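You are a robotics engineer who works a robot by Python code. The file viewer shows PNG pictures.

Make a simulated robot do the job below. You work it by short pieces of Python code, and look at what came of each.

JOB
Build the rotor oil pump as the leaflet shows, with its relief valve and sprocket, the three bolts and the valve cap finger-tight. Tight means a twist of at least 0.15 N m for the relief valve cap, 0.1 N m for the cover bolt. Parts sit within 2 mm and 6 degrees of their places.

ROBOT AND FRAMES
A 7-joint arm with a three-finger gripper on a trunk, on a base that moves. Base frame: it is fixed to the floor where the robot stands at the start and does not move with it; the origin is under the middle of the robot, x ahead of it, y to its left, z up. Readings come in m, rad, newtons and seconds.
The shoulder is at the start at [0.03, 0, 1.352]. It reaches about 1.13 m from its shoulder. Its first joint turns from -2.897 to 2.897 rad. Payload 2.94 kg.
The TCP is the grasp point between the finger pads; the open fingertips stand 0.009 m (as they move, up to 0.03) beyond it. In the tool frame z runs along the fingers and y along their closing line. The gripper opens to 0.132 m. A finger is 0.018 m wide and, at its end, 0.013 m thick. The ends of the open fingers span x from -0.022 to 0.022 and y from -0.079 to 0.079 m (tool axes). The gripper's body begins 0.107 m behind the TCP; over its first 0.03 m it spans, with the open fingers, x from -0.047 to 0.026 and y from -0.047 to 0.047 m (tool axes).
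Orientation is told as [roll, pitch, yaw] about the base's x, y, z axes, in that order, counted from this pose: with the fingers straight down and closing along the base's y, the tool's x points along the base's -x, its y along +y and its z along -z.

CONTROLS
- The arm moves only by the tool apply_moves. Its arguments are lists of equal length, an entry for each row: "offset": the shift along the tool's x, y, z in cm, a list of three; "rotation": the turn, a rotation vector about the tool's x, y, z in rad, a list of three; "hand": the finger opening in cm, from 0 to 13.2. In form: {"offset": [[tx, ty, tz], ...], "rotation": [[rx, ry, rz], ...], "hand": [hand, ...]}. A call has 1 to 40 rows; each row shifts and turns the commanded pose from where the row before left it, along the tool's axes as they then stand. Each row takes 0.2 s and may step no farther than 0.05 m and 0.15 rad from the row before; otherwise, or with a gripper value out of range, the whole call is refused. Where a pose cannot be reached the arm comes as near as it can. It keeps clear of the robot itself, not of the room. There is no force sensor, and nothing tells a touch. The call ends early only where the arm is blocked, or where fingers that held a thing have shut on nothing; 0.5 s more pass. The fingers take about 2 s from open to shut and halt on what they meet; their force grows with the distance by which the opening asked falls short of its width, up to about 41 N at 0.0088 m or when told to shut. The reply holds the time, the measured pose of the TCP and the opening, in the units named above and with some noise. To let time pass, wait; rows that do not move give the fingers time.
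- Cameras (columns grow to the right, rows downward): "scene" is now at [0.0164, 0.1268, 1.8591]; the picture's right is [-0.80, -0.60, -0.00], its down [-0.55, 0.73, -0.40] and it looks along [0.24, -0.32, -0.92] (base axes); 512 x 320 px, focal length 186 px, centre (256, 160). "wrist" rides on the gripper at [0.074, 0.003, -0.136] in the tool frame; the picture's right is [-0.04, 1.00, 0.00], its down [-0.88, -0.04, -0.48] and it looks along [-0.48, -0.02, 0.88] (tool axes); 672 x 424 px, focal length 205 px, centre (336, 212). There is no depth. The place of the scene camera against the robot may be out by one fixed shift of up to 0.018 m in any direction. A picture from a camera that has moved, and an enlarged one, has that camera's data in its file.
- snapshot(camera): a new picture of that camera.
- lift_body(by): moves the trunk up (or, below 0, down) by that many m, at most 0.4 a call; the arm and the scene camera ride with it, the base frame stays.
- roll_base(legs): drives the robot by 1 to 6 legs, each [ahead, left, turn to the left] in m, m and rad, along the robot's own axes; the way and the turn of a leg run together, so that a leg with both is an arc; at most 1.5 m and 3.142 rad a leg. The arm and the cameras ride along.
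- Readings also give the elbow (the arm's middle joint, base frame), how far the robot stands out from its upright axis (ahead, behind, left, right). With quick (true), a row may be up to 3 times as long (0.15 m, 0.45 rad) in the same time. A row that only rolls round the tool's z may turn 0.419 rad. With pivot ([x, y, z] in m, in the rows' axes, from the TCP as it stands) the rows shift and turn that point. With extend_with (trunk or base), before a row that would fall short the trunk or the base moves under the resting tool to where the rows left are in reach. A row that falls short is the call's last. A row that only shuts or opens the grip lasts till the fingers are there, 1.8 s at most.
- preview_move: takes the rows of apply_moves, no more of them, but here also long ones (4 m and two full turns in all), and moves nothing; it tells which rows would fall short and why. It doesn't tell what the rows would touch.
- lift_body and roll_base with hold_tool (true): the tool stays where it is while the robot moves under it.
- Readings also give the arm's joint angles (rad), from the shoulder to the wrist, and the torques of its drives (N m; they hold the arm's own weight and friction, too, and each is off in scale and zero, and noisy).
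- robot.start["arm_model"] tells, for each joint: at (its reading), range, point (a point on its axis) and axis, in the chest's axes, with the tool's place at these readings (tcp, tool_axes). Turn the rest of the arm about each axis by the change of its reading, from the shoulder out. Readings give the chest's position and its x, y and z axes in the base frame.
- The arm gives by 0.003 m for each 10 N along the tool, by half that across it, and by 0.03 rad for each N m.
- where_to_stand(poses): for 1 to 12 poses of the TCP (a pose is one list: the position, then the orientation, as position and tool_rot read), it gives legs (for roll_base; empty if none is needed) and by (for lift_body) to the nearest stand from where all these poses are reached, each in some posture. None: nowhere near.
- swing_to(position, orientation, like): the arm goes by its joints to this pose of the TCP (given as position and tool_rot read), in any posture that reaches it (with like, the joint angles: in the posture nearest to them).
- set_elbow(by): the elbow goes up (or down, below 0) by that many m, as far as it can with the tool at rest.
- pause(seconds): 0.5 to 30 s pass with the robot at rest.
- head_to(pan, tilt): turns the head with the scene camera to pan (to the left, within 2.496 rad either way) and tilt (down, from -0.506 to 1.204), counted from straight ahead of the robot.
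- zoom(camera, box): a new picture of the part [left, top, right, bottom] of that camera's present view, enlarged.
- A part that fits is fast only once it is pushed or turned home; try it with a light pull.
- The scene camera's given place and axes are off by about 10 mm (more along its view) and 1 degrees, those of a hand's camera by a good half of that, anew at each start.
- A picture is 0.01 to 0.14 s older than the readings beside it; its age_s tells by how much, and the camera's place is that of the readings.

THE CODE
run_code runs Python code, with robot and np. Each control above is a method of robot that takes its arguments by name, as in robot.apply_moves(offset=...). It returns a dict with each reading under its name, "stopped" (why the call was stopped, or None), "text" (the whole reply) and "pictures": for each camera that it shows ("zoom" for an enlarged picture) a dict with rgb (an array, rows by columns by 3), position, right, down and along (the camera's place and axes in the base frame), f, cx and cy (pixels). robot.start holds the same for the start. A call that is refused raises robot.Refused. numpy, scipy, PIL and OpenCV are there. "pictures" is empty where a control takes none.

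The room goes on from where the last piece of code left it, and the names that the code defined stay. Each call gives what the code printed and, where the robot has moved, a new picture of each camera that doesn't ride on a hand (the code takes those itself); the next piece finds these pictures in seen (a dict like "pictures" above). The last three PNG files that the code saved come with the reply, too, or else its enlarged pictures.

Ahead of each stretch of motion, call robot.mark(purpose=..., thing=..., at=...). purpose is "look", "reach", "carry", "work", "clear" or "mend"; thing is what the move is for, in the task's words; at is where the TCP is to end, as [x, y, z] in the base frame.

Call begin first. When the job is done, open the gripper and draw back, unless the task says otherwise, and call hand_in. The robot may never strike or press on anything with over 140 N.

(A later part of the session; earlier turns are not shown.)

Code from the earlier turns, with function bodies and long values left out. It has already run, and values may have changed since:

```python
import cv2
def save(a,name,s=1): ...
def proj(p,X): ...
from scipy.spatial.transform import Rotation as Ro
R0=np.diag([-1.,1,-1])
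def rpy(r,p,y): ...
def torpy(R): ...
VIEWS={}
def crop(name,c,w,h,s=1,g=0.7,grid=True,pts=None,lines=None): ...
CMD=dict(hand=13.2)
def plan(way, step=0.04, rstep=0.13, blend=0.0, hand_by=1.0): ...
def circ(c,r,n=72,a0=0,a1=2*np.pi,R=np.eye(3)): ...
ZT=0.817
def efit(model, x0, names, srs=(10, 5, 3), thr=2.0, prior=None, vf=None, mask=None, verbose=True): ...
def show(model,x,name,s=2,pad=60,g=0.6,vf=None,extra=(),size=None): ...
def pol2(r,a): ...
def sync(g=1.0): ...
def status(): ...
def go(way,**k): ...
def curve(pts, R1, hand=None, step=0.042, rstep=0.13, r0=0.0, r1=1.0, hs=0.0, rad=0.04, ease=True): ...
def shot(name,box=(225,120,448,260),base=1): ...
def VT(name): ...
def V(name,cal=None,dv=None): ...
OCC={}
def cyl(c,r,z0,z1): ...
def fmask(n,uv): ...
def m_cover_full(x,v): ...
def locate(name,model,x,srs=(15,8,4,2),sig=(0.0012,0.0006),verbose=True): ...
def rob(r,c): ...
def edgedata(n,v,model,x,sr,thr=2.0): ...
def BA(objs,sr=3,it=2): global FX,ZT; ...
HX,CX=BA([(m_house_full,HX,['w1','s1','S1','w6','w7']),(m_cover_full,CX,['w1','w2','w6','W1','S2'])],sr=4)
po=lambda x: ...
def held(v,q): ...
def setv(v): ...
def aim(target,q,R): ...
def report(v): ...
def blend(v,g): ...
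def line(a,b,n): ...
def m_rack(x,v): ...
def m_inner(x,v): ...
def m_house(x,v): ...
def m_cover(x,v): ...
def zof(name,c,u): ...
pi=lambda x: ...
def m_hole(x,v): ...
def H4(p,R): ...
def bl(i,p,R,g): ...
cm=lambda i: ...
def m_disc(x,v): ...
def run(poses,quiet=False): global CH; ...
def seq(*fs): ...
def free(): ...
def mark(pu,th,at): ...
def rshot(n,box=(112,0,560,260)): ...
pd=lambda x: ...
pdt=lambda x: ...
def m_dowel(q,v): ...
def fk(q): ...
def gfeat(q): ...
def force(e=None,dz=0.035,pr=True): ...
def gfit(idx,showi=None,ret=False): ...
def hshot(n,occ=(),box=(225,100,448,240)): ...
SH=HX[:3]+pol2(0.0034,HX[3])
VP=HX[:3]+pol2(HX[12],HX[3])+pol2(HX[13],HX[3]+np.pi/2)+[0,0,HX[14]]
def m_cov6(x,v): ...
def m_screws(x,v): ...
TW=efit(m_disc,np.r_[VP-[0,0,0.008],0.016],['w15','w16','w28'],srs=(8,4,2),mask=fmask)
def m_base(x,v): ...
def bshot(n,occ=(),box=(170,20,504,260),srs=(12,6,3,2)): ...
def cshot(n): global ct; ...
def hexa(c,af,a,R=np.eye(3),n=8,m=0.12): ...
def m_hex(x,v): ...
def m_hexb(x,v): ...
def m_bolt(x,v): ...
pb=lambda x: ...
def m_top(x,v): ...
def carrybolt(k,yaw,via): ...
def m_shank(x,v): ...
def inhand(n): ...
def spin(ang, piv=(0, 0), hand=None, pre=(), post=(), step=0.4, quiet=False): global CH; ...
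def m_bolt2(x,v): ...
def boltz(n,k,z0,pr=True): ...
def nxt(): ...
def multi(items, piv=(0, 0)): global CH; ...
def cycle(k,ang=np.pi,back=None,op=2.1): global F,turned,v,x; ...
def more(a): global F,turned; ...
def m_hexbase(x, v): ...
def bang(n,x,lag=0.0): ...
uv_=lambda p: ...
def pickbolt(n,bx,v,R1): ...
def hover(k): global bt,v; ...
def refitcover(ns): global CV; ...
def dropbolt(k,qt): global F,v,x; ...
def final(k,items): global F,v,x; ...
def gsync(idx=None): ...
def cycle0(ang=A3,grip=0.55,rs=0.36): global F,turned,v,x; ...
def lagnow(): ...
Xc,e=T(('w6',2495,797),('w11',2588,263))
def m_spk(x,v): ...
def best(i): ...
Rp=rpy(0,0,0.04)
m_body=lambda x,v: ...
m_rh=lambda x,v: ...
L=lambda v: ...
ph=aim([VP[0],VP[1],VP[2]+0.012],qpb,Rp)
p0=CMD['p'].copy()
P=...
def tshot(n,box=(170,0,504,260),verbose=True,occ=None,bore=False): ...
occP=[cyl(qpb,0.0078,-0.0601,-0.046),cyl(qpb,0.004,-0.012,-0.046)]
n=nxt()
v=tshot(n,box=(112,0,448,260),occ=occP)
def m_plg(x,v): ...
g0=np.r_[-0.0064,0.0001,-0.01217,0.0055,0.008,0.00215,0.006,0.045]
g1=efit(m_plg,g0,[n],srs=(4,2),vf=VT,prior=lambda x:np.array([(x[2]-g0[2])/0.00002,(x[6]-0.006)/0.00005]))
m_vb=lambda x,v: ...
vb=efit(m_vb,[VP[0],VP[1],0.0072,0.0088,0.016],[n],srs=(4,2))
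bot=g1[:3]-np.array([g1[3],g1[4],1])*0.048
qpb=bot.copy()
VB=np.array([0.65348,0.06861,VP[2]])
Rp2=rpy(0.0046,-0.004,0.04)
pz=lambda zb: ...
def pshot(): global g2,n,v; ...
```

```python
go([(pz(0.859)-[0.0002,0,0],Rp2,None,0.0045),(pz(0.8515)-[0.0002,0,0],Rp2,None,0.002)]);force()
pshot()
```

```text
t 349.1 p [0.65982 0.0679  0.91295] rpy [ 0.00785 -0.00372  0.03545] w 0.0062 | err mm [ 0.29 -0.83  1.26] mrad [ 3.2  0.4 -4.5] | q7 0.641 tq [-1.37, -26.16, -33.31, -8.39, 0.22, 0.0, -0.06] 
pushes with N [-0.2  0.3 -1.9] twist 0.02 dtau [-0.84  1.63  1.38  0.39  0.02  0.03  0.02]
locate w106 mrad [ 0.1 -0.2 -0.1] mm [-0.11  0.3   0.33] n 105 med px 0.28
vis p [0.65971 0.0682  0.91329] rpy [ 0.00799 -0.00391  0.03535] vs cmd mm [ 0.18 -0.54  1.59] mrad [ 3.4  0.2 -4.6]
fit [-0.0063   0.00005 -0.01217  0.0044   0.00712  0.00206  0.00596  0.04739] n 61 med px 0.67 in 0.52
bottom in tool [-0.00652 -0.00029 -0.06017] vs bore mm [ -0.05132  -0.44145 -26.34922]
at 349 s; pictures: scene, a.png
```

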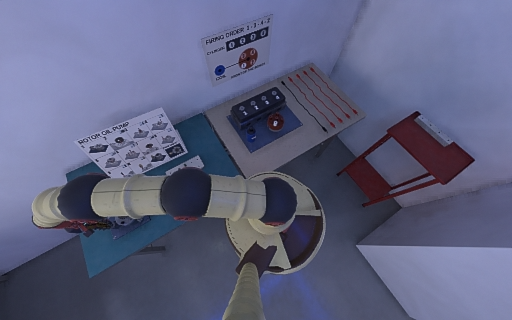

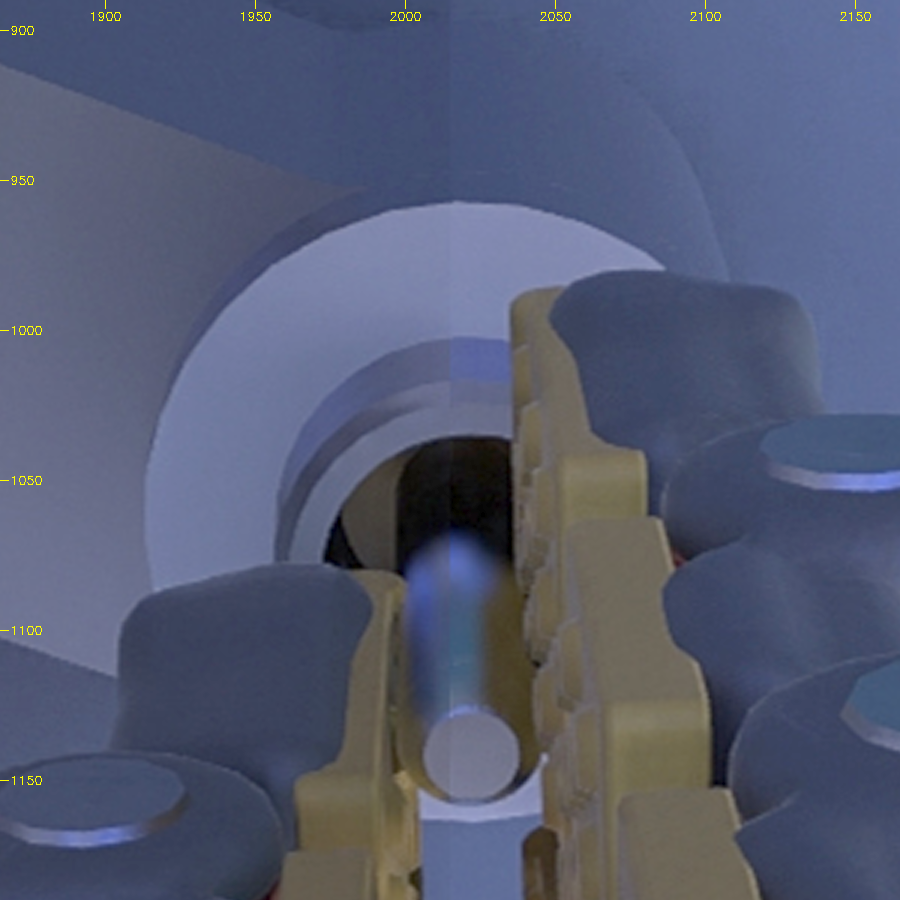

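```python
mark('work','relief valve plunger',CMD['p']-[0,0,0.002])
go([(CMD['p']-[0,0,0.002],None,None,0.001)]);force()
pshot()
SHo=efit(m_rh,[0.6195,-0.3825,0.8334,0.0068],['w101','w11','w12','w14','w75','w42','w102'],srs=(5,3,2),prior=lambda x:np.array([(x[2]-0.83325)/0.00002]))
SPo=efit(m_disc,[0.6195,-0.3825,0.850,0.006],['w101','w11','w12','w14','w75','w42','w102','w26'],srs=(5,3,2))
SPi=efit(m_rh,[0.6195,-0.3825,0.850,0.004],['w101','w11','w12','w14','w75','w42','w102','w26'],srs=(5,3,2))
L=lambda v:[proj(v,m_disc(a,v)[0][0]) for a in (SHo,SPo,SPi)]
ims=[crop(k,proj(V(k),np.array([0.6195,-0.3825,0.843])),190,190,3,lines=L(V(k))) for k in ['w103','w12','w26','w42','w75','w2']]
save(np.vstack([np.hstack(ims[:3]),np.hstack(ims[3:])]),'b.png')
```

```text
t 349.6 p [0.6598  0.06799 0.91289] rpy [ 0.00677 -0.00407  0.03564] w 0.0062 | err mm [ 0.27 -0.75  3.2 ] mrad [ 2.2  0.  -4.3] | q7 0.642 tq [-0.79, -24.27, -30.43, -7.39, 0.36, -0.38, -0.08] 
pushes with N [ 0.6  1.2 -6.5] twist -0.00 dtau [-0.26  3.57  4.3   1.42  0.16 -0.35 -0.  ]
locate w107 mrad [ 0.1 -0.1  0. ] mm [-0.11  0.29  0.35] n 105 med px 0.25
vis p [0.65969 0.06828 0.91324] rpy [ 0.0069  -0.00422  0.03567] vs cmd mm [ 0.16 -0.46  3.55] mrad [ 2.3 -0.1 -4.3]
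fit [-0.0063   0.00006 -0.01217  0.00483  0.00766  0.00206  0.00596  0.04739] n 61 med px 0.63 in 0.52
bottom in tool [-0.00653 -0.00031 -0.06017] vs bore mm [ -0.06701  -0.4539  -26.39368]
fit [ 0.6192  -0.38268  0.83326  0.00709] n 267 med px 0.21 in 0.81
fit [ 0.61912 -0.38262  0.85026  0.0061 ] n 320 med px 0.54 in 0.76
fit [ 0.61922 -0.38265  0.84999  0.00387] n 320 med px 0.52 in 0.77
at 350 s; pictures: scene, a.png, b.png
```

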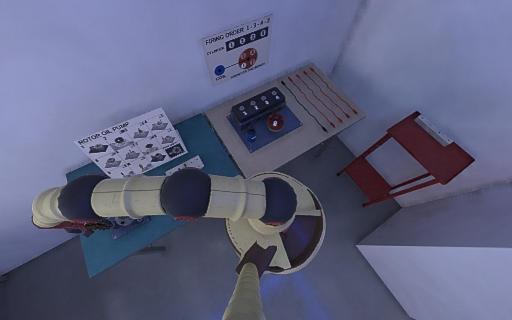

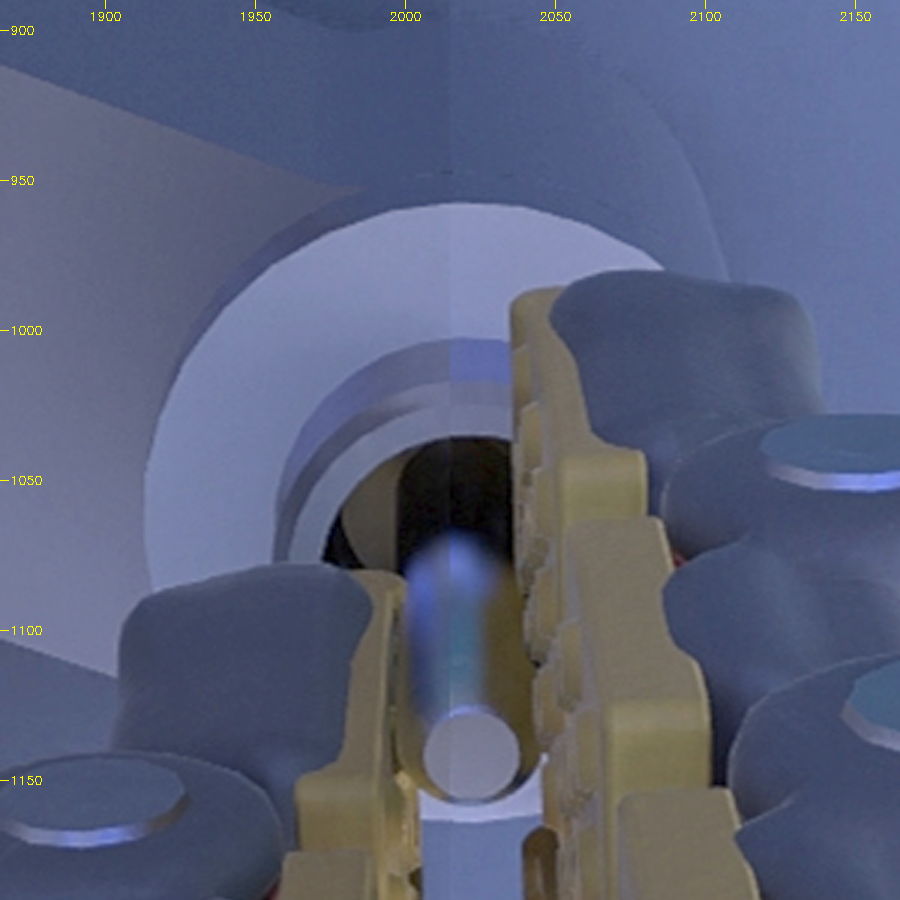

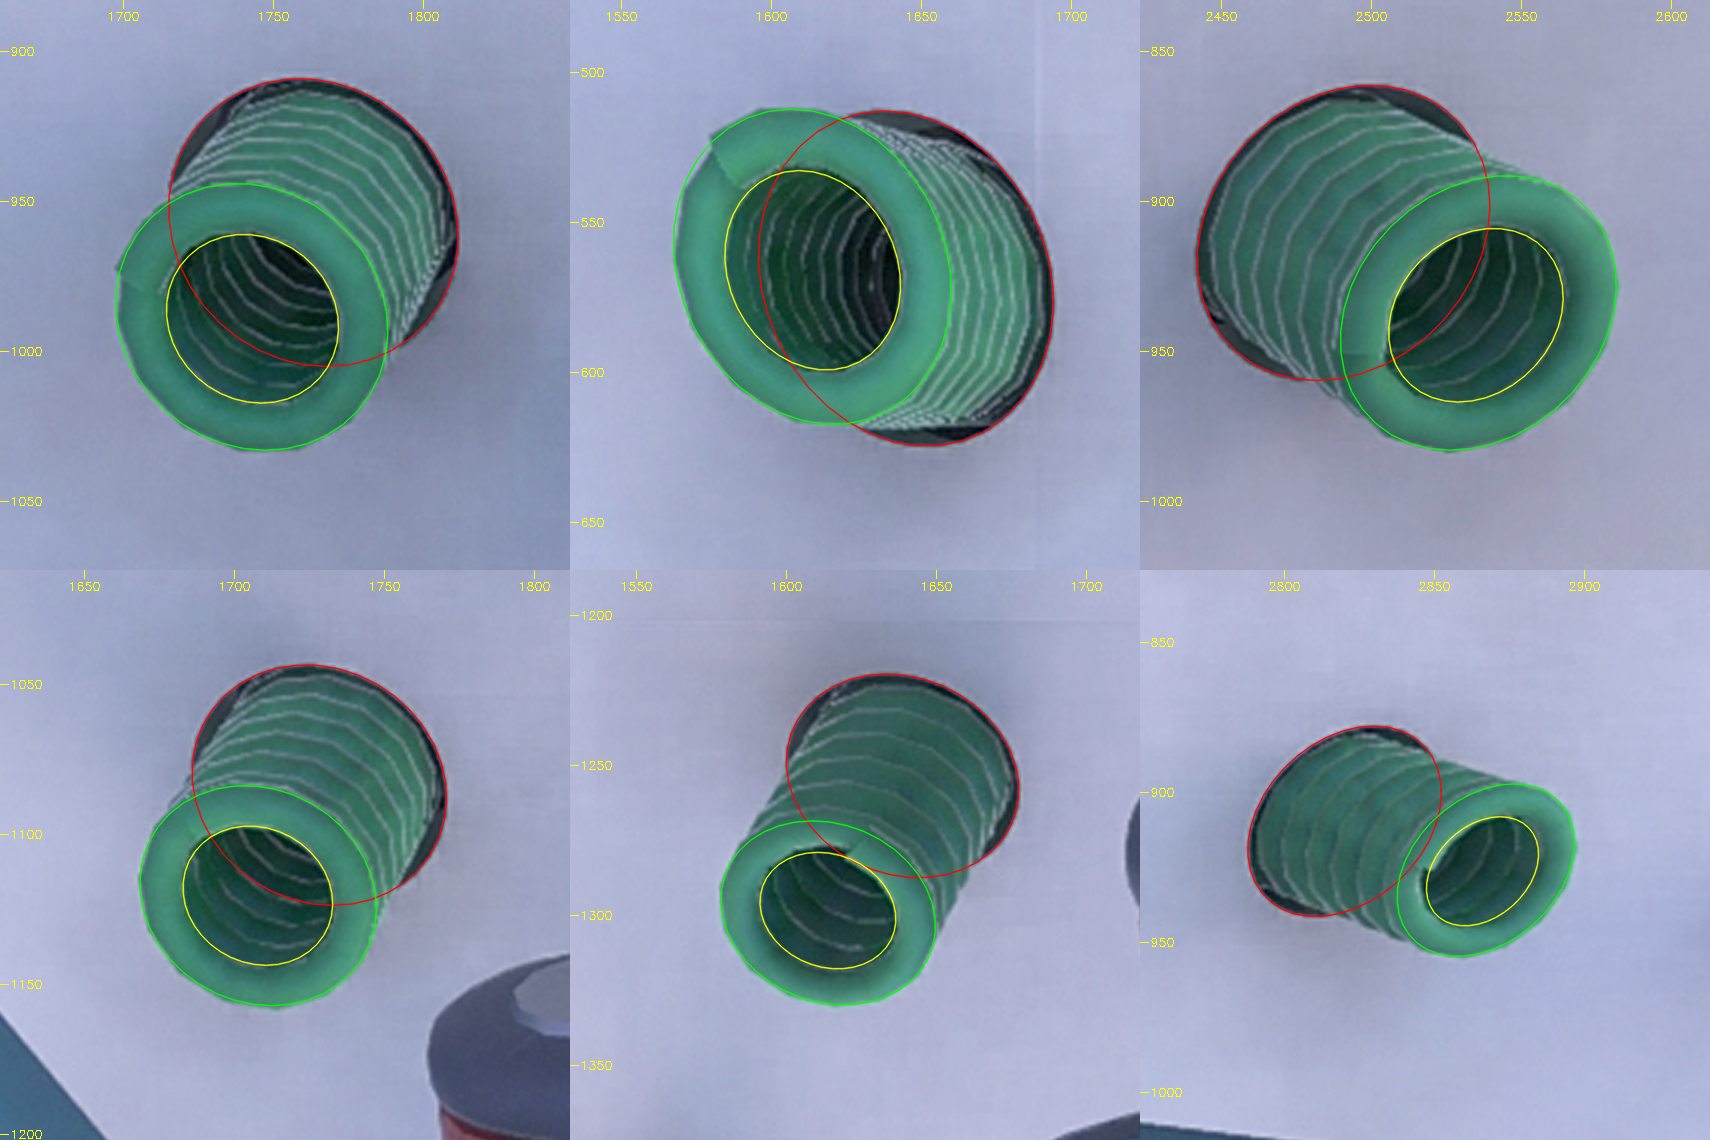

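```python
mark('clear','relief valve plunger',CMD['p']+[0,0,0.04])
multi([('d',np.array([0,0,0.003])),('h',2.6)]);force()
n=nxt();v=tshot(n,box=(112,0,448,260),occ=[cyl(qpb,0.004,-0.012,-0.046)])
PT=efit(m_disc,[VB[0],VB[1],0.9011,0.0021],[n],srs=(6,3,2),prior=lambda x:np.array([(x[2]-0.9011)/0.00002]));print((PT[:2]-VB[:2])*1e3)
save(show(m_disc,PT,n,s=3,size=(300,300)),'b.png')
gsync();print(CMD['p'],torpy(CMD['R']))
SP=np.array([0.61918,-0.38265,0.8514]);qs0=np.array([0,0.0006,0])
ph=aim([SP[0]+0.001,SP[1],0.889],qs0,Rp)
mark('reach','relief valve spring',aim([SP[0],SP[1],0.8675],qs0,Rp))
p0=CMD['p'].copy()
P=curve([[p0[0],p0[1],0.975],[0.645,-0.08,0.975],[ph[0],ph[1]+0.015,0.925],ph],Rp,rad=0.035)
print(len(P));print(np.round([q[0] for q in P],3))
run(P);free();force()
n=nxt();v=rshot(n)
save(crop(n,(2022,1000),1200,900,0.9),'a.png')
```

```text
t 350.7 p [0.65973 0.06793 0.9129 ] rpy [ 0.00458 -0.00183  0.03574] w 0.0263 | err mm [ 0.21 -0.81  0.21] mrad [-0.1  2.2 -4.3] | q7 0.642 tq [-0.23, -27.83, -34.97, -9.02, 0.29, -0.07, -0.09] 
pushes with N [0.1 0.2 0.2] twist -0.01 dtau [ 0.3  -0.02 -0.26 -0.23  0.09 -0.04 -0.01]
locate w108 mrad [ 0.3 -0.4 -0.4] mm [-0.4   0.42  0.09] n 153 med px 0.38
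vis p [0.65934 0.06835 0.913  ] rpy [ 0.0049  -0.00225  0.03535] vs cmd mm [-0.19 -0.39  0.3 ] mrad [ 0.2  1.8 -4.6]
fit [0.65344 0.06866 0.9011  0.00233] n 41 med px 0.43 in 0.68
[-0.04021  0.04871]
[0.65975 0.06825 0.91291] [ 0.00238 -0.00358  0.03825]
20
[[ 0.66   0.068  0.924]
 [ 0.66   0.068  0.936]
 [ 0.66   0.068  0.951]
 [ 0.659  0.06   0.968]
 [ 0.657  0.037  0.975]
 [ 0.654  0.008  0.975]
 [ 0.65  -0.025  0.975]
 [ 0.647 -0.062  0.975]
 [ 0.643 -0.102  0.971]
 [ 0.64  -0.144  0.964]
 [ 0.636 -0.185  0.957]
 [ 0.633 -0.225  0.95 ]
 [ 0.629 -0.261  0.944]
 [ 0.627 -0.294  0.938]
 [ 0.624 -0.323  0.933]
 [ 0.622 -0.346  0.928]
 [ 0.621 -0.364  0.921]
 [ 0.62  -0.374  0.91 ]
 [ 0.62  -0.379  0.899]
 [ 0.62  -0.383  0.889]]
t 355.8 p [ 0.62061 -0.38136  0.88799] rpy [ 0.004   -0.00165  0.03565] w 0.0263 | err mm [ 0.41  1.89 -1.01] mrad [ 4.1 -1.5 -4.3] | q7 0.007 tq [-0.72, -20.77, -28.86, -4.83, 0.15, 0.06, -0.04] 
pushes with N [-0.2 -0.1  0.5] twist 0.04 dtau [-0.18  0.18 -0.34 -0.15 -0.05  0.08  0.04]
locate w109 mrad [ 0.3  0.2 -0.4] mm [-0.75 -0.11  0.31] n 91 med px 0.12
vis p [ 0.61986 -0.38147  0.8883 ] rpy [ 0.0043  -0.00141  0.03521] vs cmd mm [-0.34  1.78 -0.7 ] mrad [ 4.3 -1.2 -4.8]
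at 356 s; pictures: scene, b.png, a.png
```

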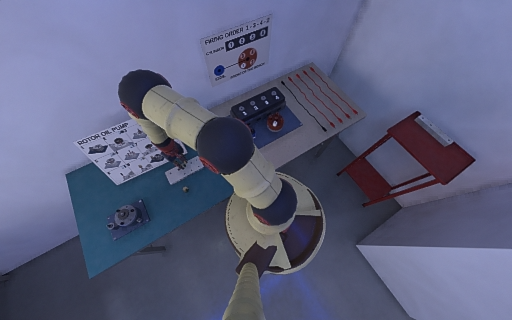

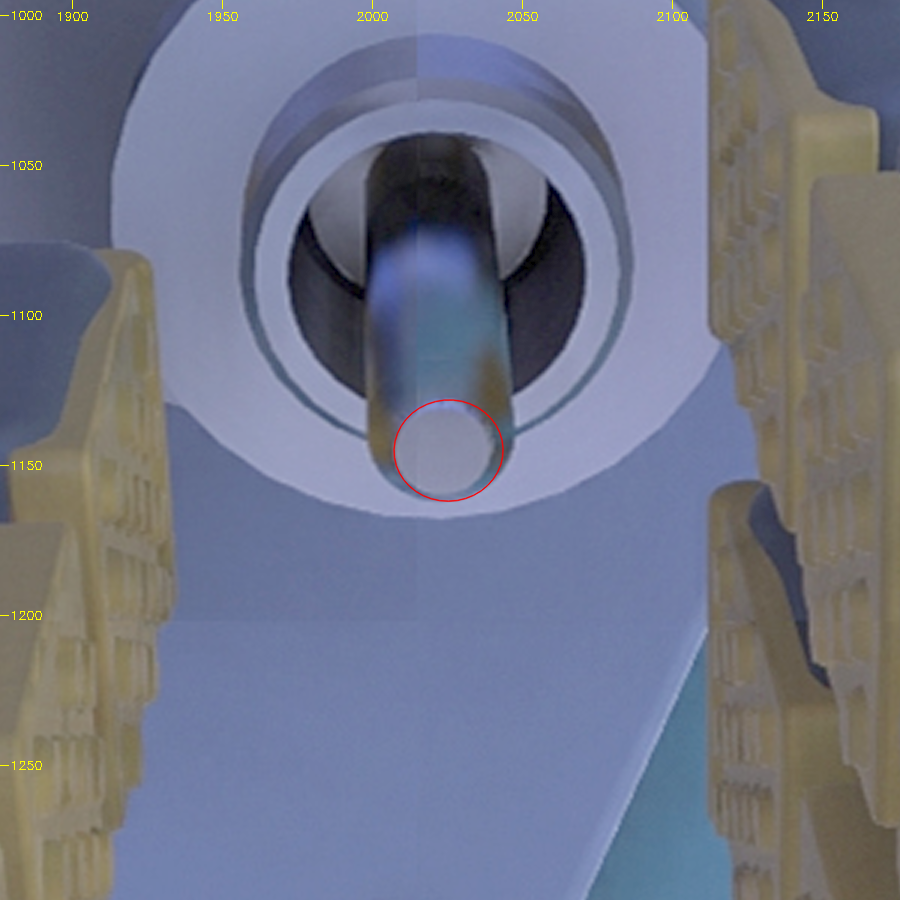

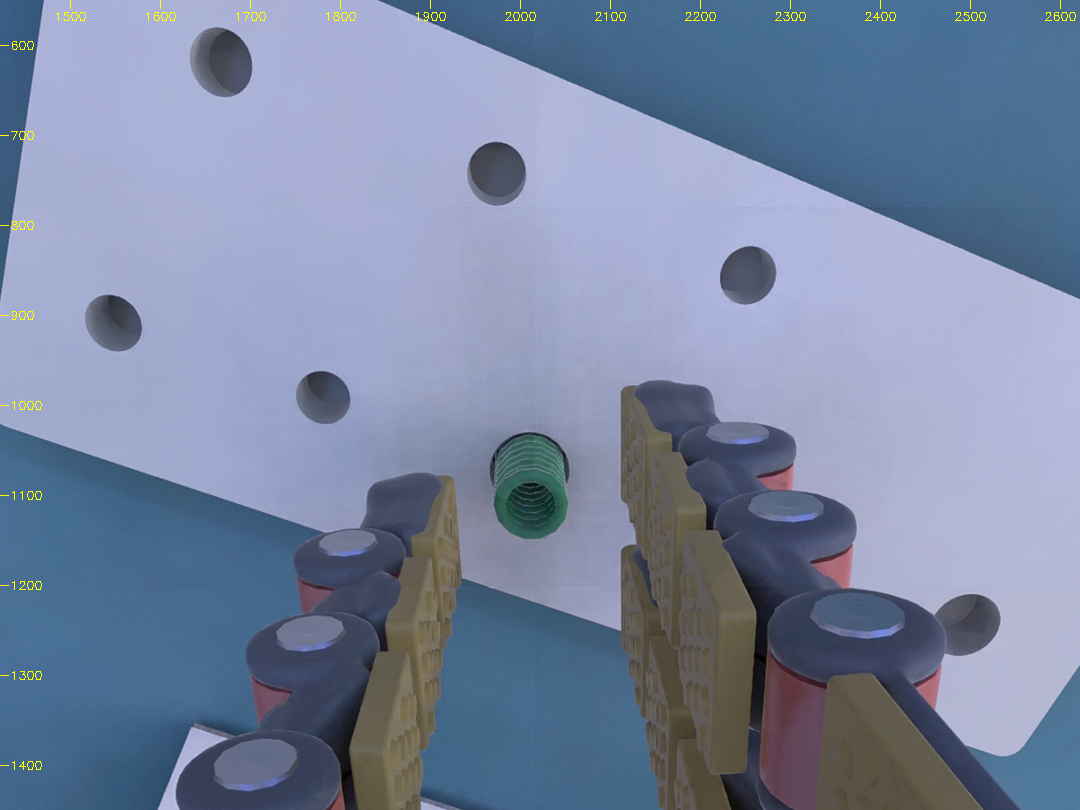

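```python
s1=efit(m_disc,SPo,[n],srs=(4,2),prior=lambda x:np.array([(x[2]-SPo[2])/0.00002]))
blend(v,0.7)
pg=aim([SP[0],SP[1],0.8675],qs0,Rp)
go([(pg,Rp,2.0,0.008)]);free();force()
n=nxt();v=rshot(n)
q=R0@v['tR'].T@(SP-v['tp']);print('spring in tool',q)
if np.hypot(*(q-qs0)[:2])<0.002:
    blend(v,0.55)
    go([(pg,Rp,None),(pg,Rp,0.8)]);force()
    n=nxt();v=rshot(n);q=R0@v['tR'].T@(SP-v['tp']);print('spring in tool',q)
    s2=efit(m_disc,np.r_[q-[0,0,SP[2]-SPo[2]],SPo[3]],[n],srs=(6,3,2),vf=VT,prior=lambda x:np.array([(x[2]-(q[2]-SP[2]+SPo[2]))/0.00002]))
    s3=efit(m_rh,np.r_[q-[0,0,SP[2]-SPi[2]],SPi[3]],[n],srs=(6,3,2),vf=VT,prior=lambda x:np.array([(x[2]-(q[2]-SP[2]+SPi[2]))/0.00002]))
    save(np.hstack([crop(n,(2022,1130),280,280,3),crop(n,(2022,1130),280,280,3,lines=[proj(VT(n),m_disc(a,0)[0][0]) for a in (s2,s3)])]),'a.png')
```

```text
fit [ 0.61929 -0.38257  0.85026  0.00606] n 41 med px 0.40 in 0.93
t 356.9 p [ 0.62034 -0.38303  0.86896] rpy [ 0.00507 -0.00135  0.04414] w 0.0201 | err mm [1.14 0.22 1.46] mrad [ 5.1 -1.1  4.1] | q7 -0.003 tq [-0.3, -21.36, -27.76, -4.26, 0.25, -0.12, -0.06] 
pushes with N [ 0.2 -0.  -0.7] twist 0.01 dtau [ 0.23 -0.18  0.44  0.22  0.05 -0.09  0.01]
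locate w110 mrad [-0.   0.  -0.1] mm [ 0.14 -0.14 -0.68] n 90 med px 0.07
vis p [ 0.62048 -0.38318  0.86828] rpy [ 0.00505 -0.00133  0.04408] vs cmd mm [1.28 0.07 0.78] mrad [ 5.1 -1.1  4.1]
spring in tool [-0.0013   0.0005  -0.01688]
t 357.9 p [ 0.6194  -0.38331  0.8676 ] rpy [-0.00839  0.00356  0.04503] w 0.0099 | err mm [ 0.2  -0.06  0.1 ] mrad [-8.5  3.2  5. ] | q7 0.04 tq [-0.64, -21.02, -28.33, -4.55, 0.16, 0.03, -0.08] 
pushes with N [-0.1 -0.1  0.2] twist -0.01 dtau [-0.11  0.18 -0.13 -0.07 -0.04  0.06 -0.01]
locate w111 mrad [ 0.2 -0.  -1. ] mm [ 0.04 -0.11  0.13] n 89 med px 0.10
vis p [ 0.61944 -0.38342  0.86773] rpy [-0.00817  0.00351  0.04402] vs cmd mm [ 0.23 -0.17  0.23] mrad [-8.3  3.2  4. ]
spring in tool [-0.00016  0.00092 -0.01633]
fit [-0.00005  0.00096 -0.01746  0.00621] n 41 med px 0.39 in 0.76
fit [ 0.00018  0.00086 -0.01773  0.00377] n 41 med px 0.56 in 0.78
at 358 s; pictures: scene, a.png
```

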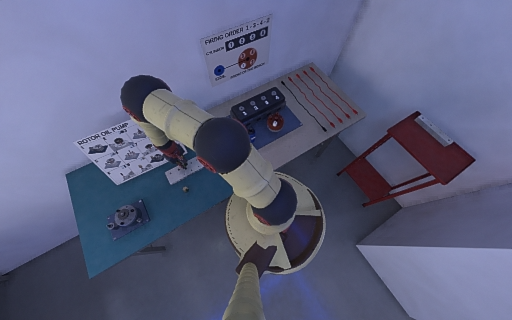

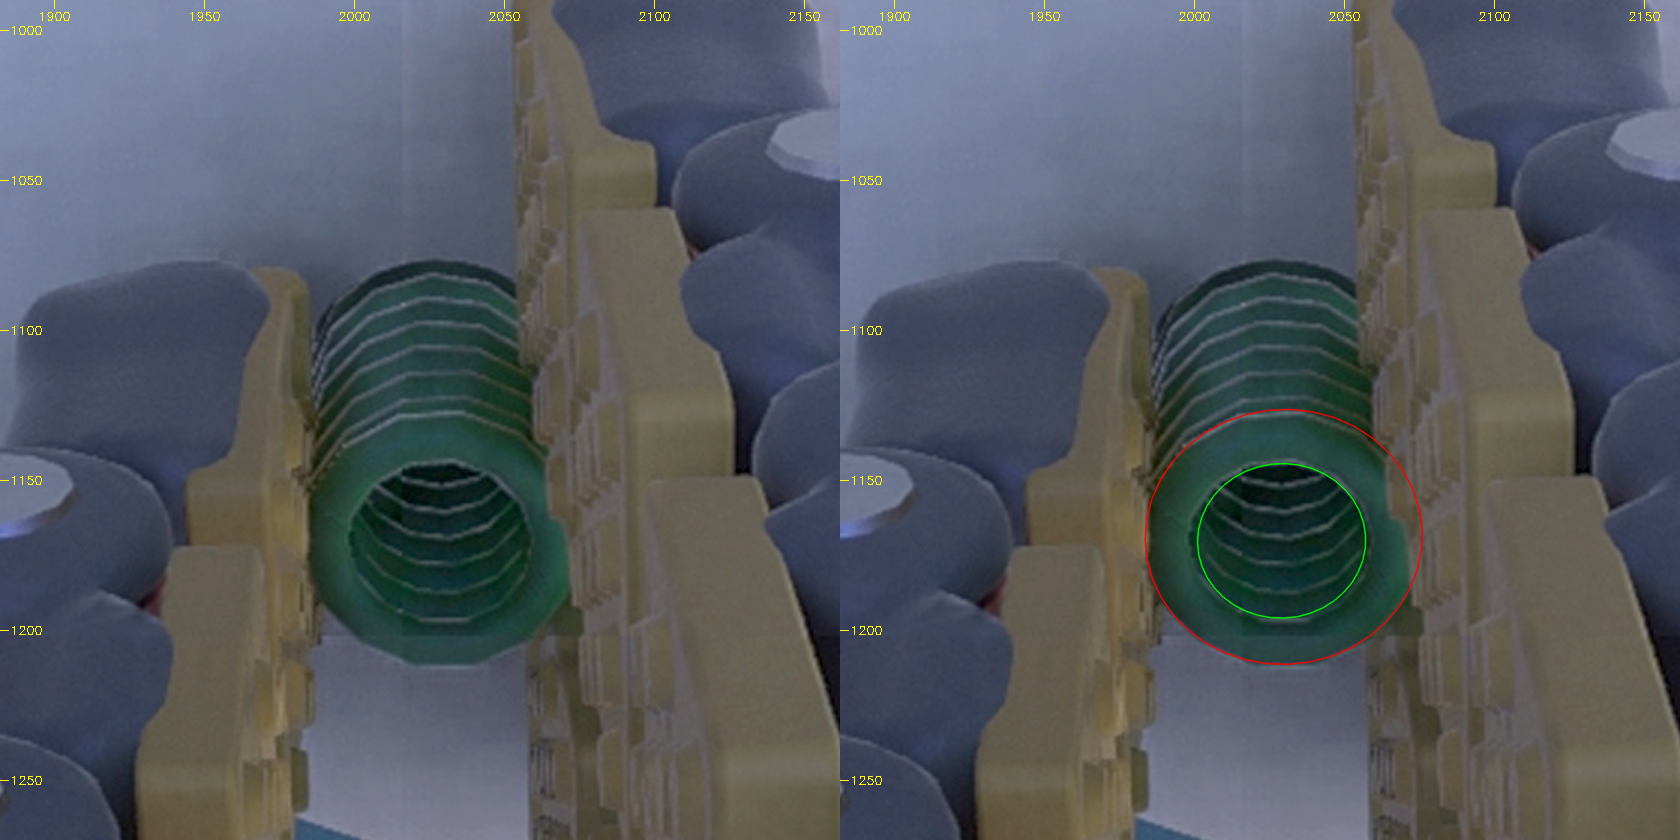

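```python
ws=n
gsync();print(CMD['p'],torpy(CMD['R']))
qsb=np.array([0.0,0.0009,-0.0463])
ph=aim([VB[0],VB[1],0.9011+0.012],qsb,Rp)
mark('carry','relief valve spring',aim([VB[0],VB[1],0.8671],qsb,Rp))
p0=CMD['p'].copy()
P=seq(lambda:plan([(p0+[0,0,0.004],None,None),(p0+[0,0,0.011],None,None)]),lambda:curve([[p0[0],p0[1],0.945],[0.643,-0.09,0.988],[ph[0],ph[1],0.988],ph],Rp,rad=0.035,r0=0.1))
print(len(P))
run(P);free();force()
occS=[cyl(qsb,0.007,-0.0463,-0.016)]
n=nxt();v=tshot(n,box=(112,0,448,260),occ=occS)
L=[proj(VT(n),circ([0,0.0009,z],0.0061,40)) for z in (-0.0175,-0.0452)]+[proj(v,circ([VB[0],VB[1],0.9011],0.0021,30)),proj(v,circ([VB[0],VB[1],0.8991],0.0032,30))]
save(np.hstack([crop(n,(2022,1080),280,320,3),crop(n,(2022,1080),280,320,3,lines=L)]),'a.png')
```

```text
[ 0.6188  -0.38427  0.86738] [-0.00486  0.00137  0.04103]
23
t 363.4 p [0.65385 0.06825 0.95932] rpy [-0.00231  0.00326  0.04555] w 0.0099 | err mm [ 0.34  0.54 -0.08] mrad [-2.4  3.2  5.5] | q7 0.644 tq [-0.2, -27.39, -35.51, -9.18, 0.26, -0.08, -0.08] 
pushes with N [0.1 0.1 0.1] twist -0.00 dtau [ 0.32  0.09 -0.34 -0.15  0.05 -0.05 -0.  ]
locate w112 mrad [ 0.2 -0.5 -0.6] mm [-0.05  0.4   0.35] n 139 med px 0.34
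vis p [0.6538  0.06865 0.95967] rpy [-0.00211  0.00279  0.04496] vs cmd mm [0.29 0.94 0.27] mrad [-2.2  2.7  5. ]
at 363 s; pictures: scene, a.png
```

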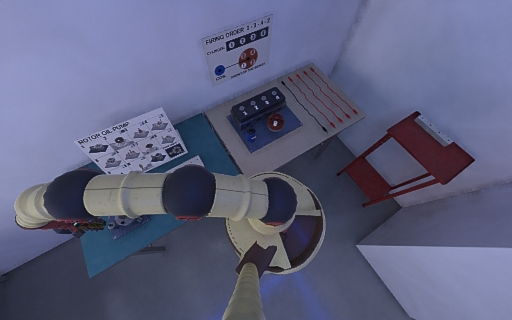

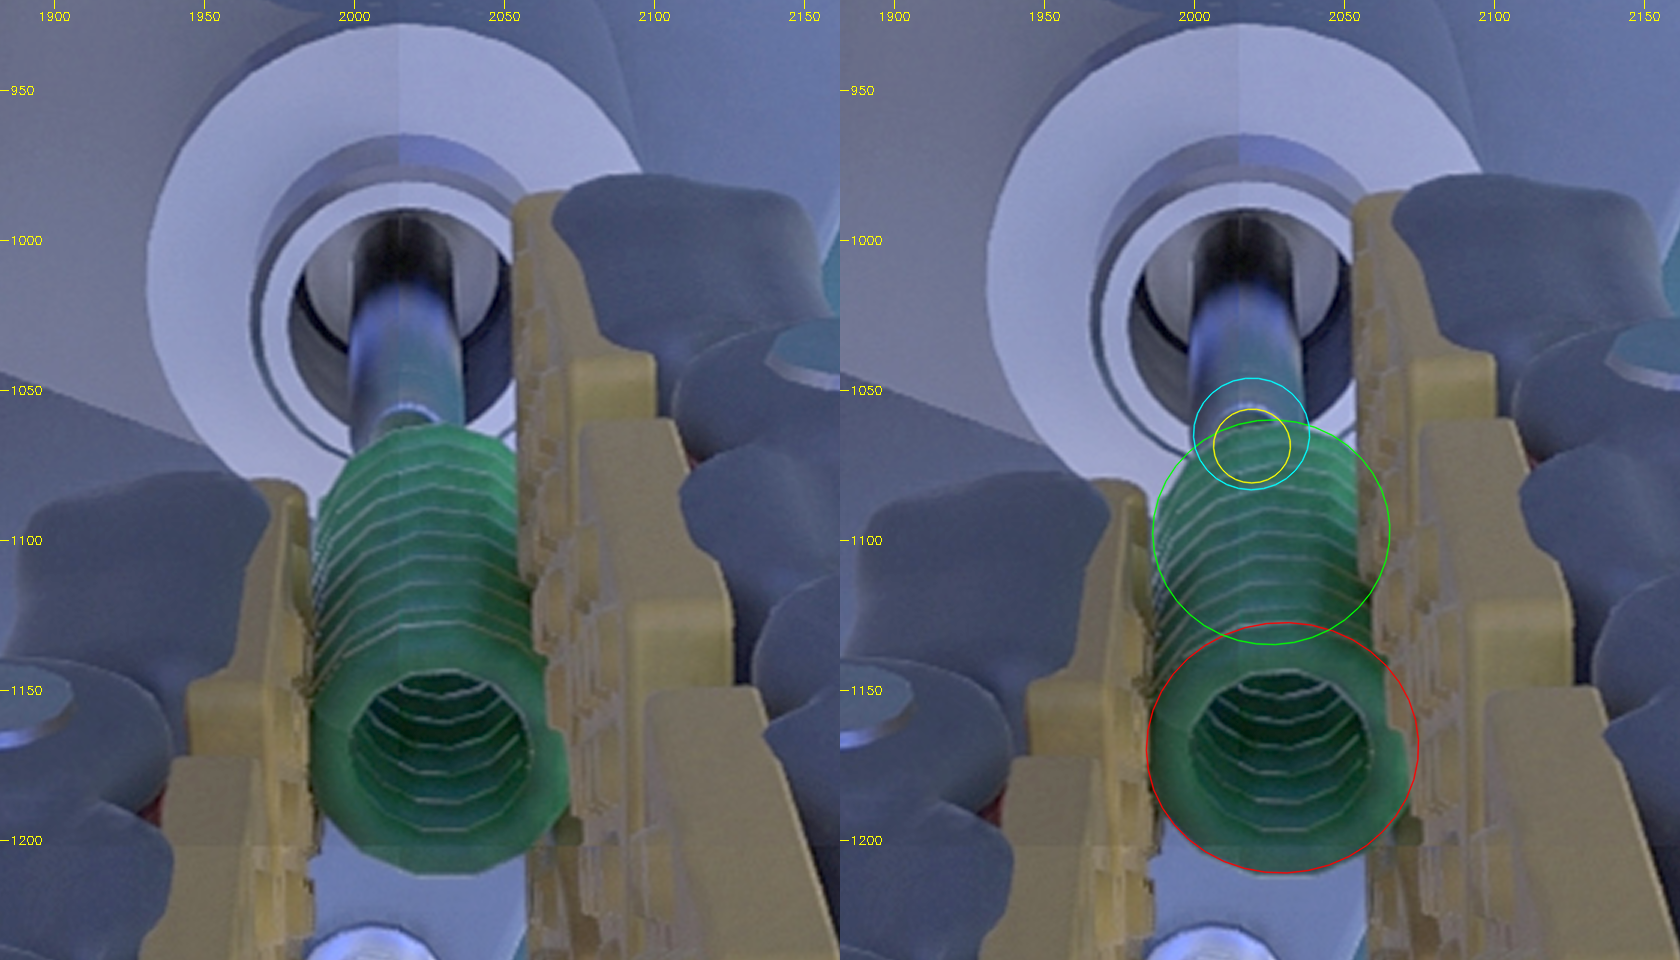

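```python
blend(v,0.6)
qsb=np.array([0.0001,0.001,-0.0463])
Rs=rpy(-0.003,0.001,0.04)
pz=lambda zb,d=(0,0):aim([VB[0]+d[0],VB[1]+d[1],zb],qsb,Rs)
d=(-0.0002,-0.0003)
go([(pz(0.903,d),Rs,None,0.005),(pz(0.897,d),Rs,None,0.0015)]);force()
def sshot():
    global n,v
    n=nxt();v=tshot(n,box=(112,0,448,260),occ=occS)
    s4=efit(m_rh,s3,[n],srs=(6,3,2),vf=VT,prior=lambda x:np.array([(x[2]-s3[2])/0.00002]))
    print('shift in pads',(s4-s3)*1e3,'bottom',held(v,qsb),(held(v,qsb)-VB)*1e3)
    save(crop(n,(2022,1100),300,320,3),'a.png')
sshot()
```

```text
t 365.1 p [0.65251 0.06718 0.94237] rpy [-0.00453  0.00569  0.03426] w 0.0099 | err mm [-0.75 -0.27 -0.93] mrad [-1.7  4.6 -5.7] | q7 0.651 tq [-0.96, -28.08, -35.17, -8.96, 0.15, -0.14, -0.05] 
pushes with N [0.2 0.2 0.1] twist 0.03 dtau [-0.44 -0.53 -0.16 -0.03 -0.06 -0.11  0.03]
locate w113 mrad [ 0.1 -0.5  0.7] mm [ 1.03 -0.15  0.75] n 131 med px 0.40
vis p [0.65354 0.06703 0.94312] rpy [-0.00447  0.00516  0.03498] vs cmd mm [ 0.28 -0.42 -0.18] mrad [-1.6  4.1 -5. ]
fit [ 0.00049  0.00073 -0.01773  0.00404] n 41 med px 0.33 in 0.63
shift in pads [ 0.3059  -0.13015  0.       0.26399] bottom [0.65337 0.06782 0.89682] [-0.1053  -0.79073 17.3803 ]
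at 365 s; pictures: scene, a.png
```

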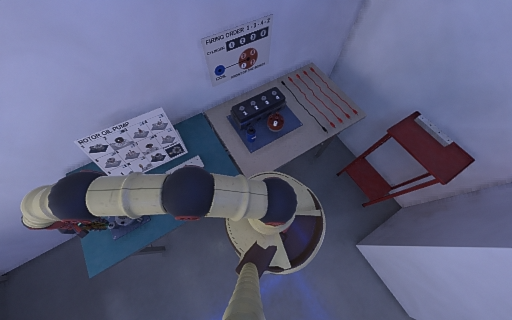

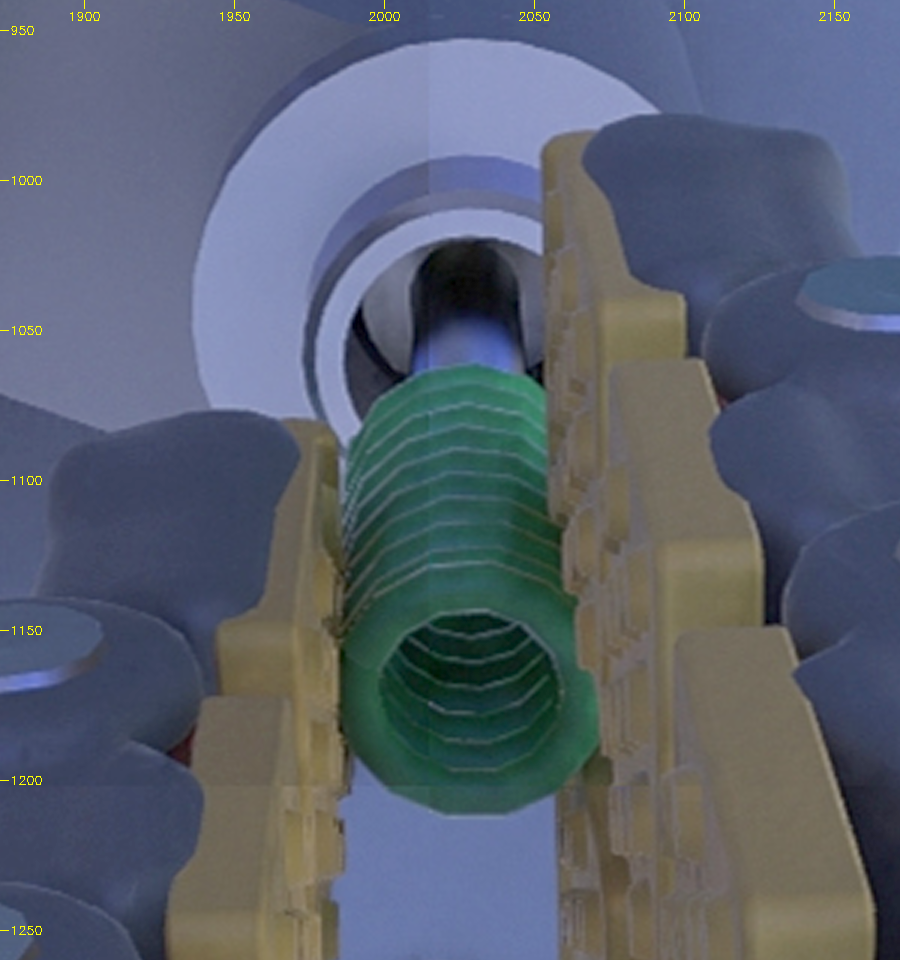

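```python
blend(v,0.4)
go([(pz(0.882),Rs,None,0.005),(pz(0.876),Rs,None,0.002)]);F=force()
sshot()
if held(v,qsb)[2]<0.878 and abs(F[2])<3:
    blend(v,0.3)
    go([(pz(0.8655),Rs,None,0.0027)]);F=force();sshot()
```

```text
t 366.7 p [0.65292 0.06711 0.92283] rpy [-0.00016 -0.00318  0.03538] w 0.0099 | err mm [-0.54 -0.63  0.52] mrad [ 3.  -4.1 -4.6] | q7 0.653 tq [0.02, -28.13, -34.76, -8.84, 0.34, -0.17, -0.11] 
pushes with N [ 0.2  0.4 -0. ] twist -0.03 dtau [ 0.54 -0.54 -0.   -0.06  0.13 -0.14 -0.03]
locate w114 mrad [-0.2  0.2  0.4] mm [-0.4   0.17  0.14] n 115 med px 0.36
vis p [0.65252 0.06728 0.92297] rpy [-0.0003  -0.00297  0.03577] vs cmd mm [-0.94 -0.47  0.66] mrad [ 2.8 -3.9 -4.2]
fit [ 0.00016  0.00089 -0.01773  0.00377] n 41 med px 0.46 in 0.76
shift in pads [-0.02684  0.03621 -0.      -0.00558] bottom [0.65272 0.06827 0.87667] [-0.75746 -0.33621 -2.77226]
t 367.7 p [0.65267 0.06857 0.91396] rpy [-0.00178  0.00081  0.04342] w 0.0099 | err mm [-0.79  0.82  2.16] mrad [ 1.2 -0.1  3.4] | q7 0.646 tq [-1.27, -27.5, -34.72, -8.83, 0.21, -0.08, -0.1] 
pushes with N [-0.1  0.4 -0.2] twist -0.02 dtau [-0.75  0.18 -0.03 -0.07  0.   -0.05 -0.02]
locate w115 mrad [ 0.3 -1.  -0.4] mm [ 0.48 -0.34 -0.08] n 112 med px 0.32
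vis p [0.65315 0.06823 0.91389] rpy [-0.00155 -0.00016  0.04303] vs cmd mm [-0.31  0.48  2.08] mrad [ 1.5 -1.1  3. ]
fit [ 0.00041  0.00074 -0.01773  0.00397] n 32 med px 0.25 in 0.84
shift in pads [ 0.22261 -0.12034  0.       0.19777] bottom [0.65322 0.06916 0.86758] [ -0.26178   0.54748 -11.85471]
at 368 s; pictures: scene, a.png
```

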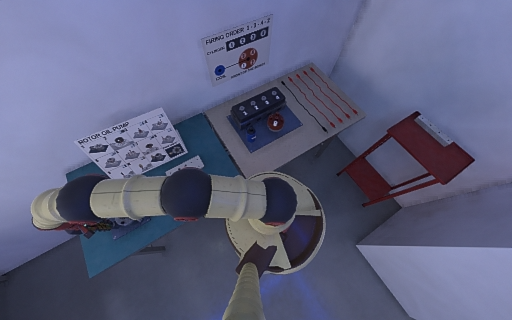

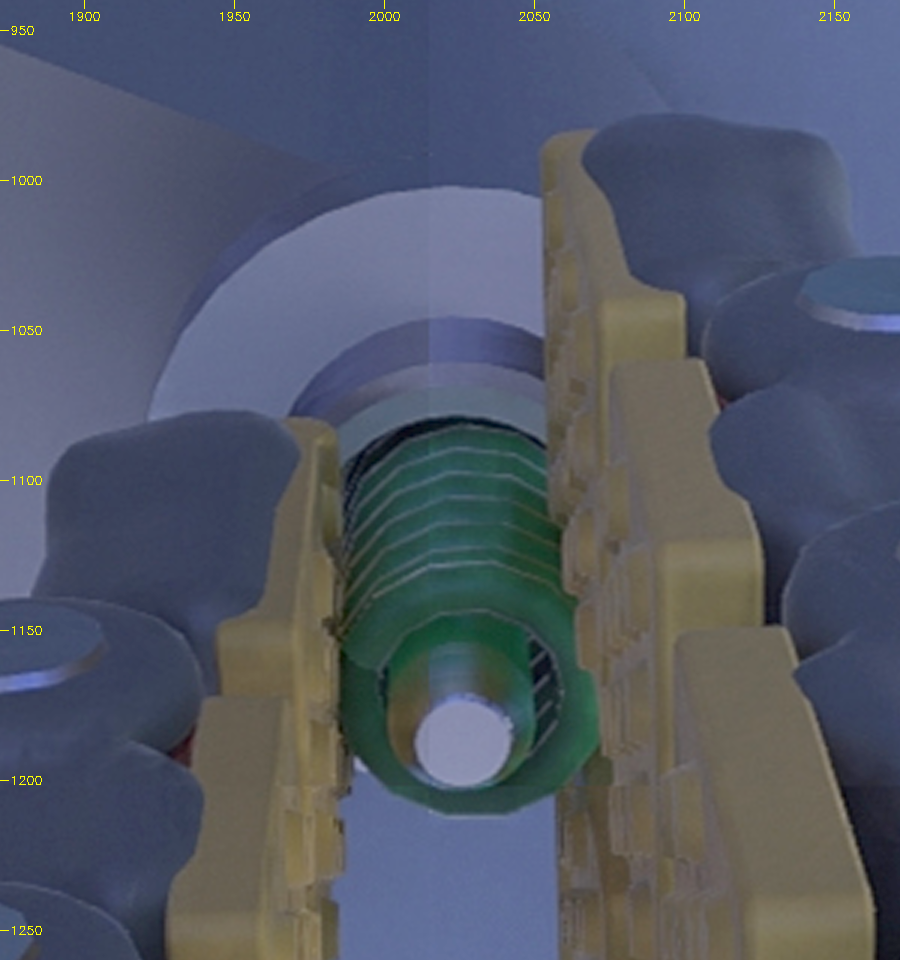

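```python
go([(CMD['p']-[0,0.0002,0.002],None,None,0.001)]);force();sshot()
ims=[]
for nm in VIEWS:
    if not nm.startswith('w'): continue
    try: w_=V(nm)
    except Exception as e: continue
    c=proj(w_,Xc-[0,0,0.018]);dist=np.linalg.norm(w_['position']-Xc)
    if (Xc-w_['position'])@w_['along']>0 and 100<c[0]<3900 and 100<c[1]<1600:
        im=crop(nm,c,360,360,1.2,g=0.7);sh=cv2.Laplacian(im[60:-20,60:-20].astype(np.float32).mean(2),cv2.CV_32F).std()
        print(nm,np.round(c),round(dist,3),round(sh,2))
        cv2.putText(im,nm,(300,400),0,0.8,(255,255,255));ims.append((sh,im))
ims=[a[1] for a in sorted(ims,key=lambda a:-a[0])[:12]]
while len(ims)<12: ims.append(ims[0]*0)
save(np.vstack([np.hstack(ims[i:i+4]) for i in (0,4,8)]),'b.png')
```

```text
t 368.3 p [0.65303 0.06838 0.91385] rpy [ 0.00044 -0.00217  0.04466] w 0.0099 | err mm [-0.43  0.84  4.05] mrad [ 3.6 -3.   4.7] | q7 0.644 tq [-1.27, -24.93, -30.22, -7.05, 0.15, -0.13, -0.04] 
pushes with N [ 0.1  0.2 -5.4] twist 0.04 dtau [-0.75  2.76  4.49  1.72 -0.06 -0.1   0.04]
locate w116 mrad [-0.6  0.2  0.3] mm [ 0.42 -0.37  0.01] n 112 med px 0.30
vis p [0.65345 0.06802 0.91386] rpy [-0.00011 -0.00194  0.04491] vs cmd mm [-0.01  0.47  4.05] mrad [ 3.  -2.8  4.9]
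fit [ 0.00051  0.00077 -0.01773  0.00396] n 31 med px 0.35 in 0.87
shift in pads [ 0.32365 -0.08714 -0.       0.18874] bottom [0.65359 0.06902 0.86756] [  0.11345   0.41103 -11.88367]
w1 [2861. 1385.] 0.606 5.49
w2 [3435.  198.] 0.374 2.48
w6 [2463.  785.] 0.257 5.65
w10 [430. 281.] 0.348 1.86
w11 [2539.  291.] 0.242 5.06
w12 [2659.  239.] 0.21 4.91
w13 [2669.  238.] 0.21 5.08
w14 [2366.  221.] 0.251 6.18
w19 [565. 104.] 0.357 5.98
w20 [3059. 1065.] 0.239 6.16
w21 [3157. 1108.] 0.228 5.97
w42 [2603.  940.] 0.206 5.94
w43 [2630.  968.] 0.196 6.2
w57 [ 484. 1304.] 0.395 1.25
w58 [ 713. 1537.] 0.404 1.28
w59 [ 839. 1441.] 0.424 1.22
w60 [2679. 1155.] 0.23 6.16
w61 [2723. 1195.] 0.22 6.07
w72 [ 539. 1360.] 0.394 1.28
w73 [ 678. 1499.] 0.4 1.28
w74 [ 935. 1363.] 0.432 1.8
w97 [387. 250.] 0.368 1.3
w98 [313. 255.] 0.36 1.31
w99 [209. 230.] 0.352 1.32
w100 [206. 231.] 0.352 1.32
w109 [2825.  233.] 0.2 6.18
w110 [2961.  185.] 0.184 5.76
w111 [2973.  196.] 0.183 5.8
at 368 s; pictures: scene, a.png, b.png
```

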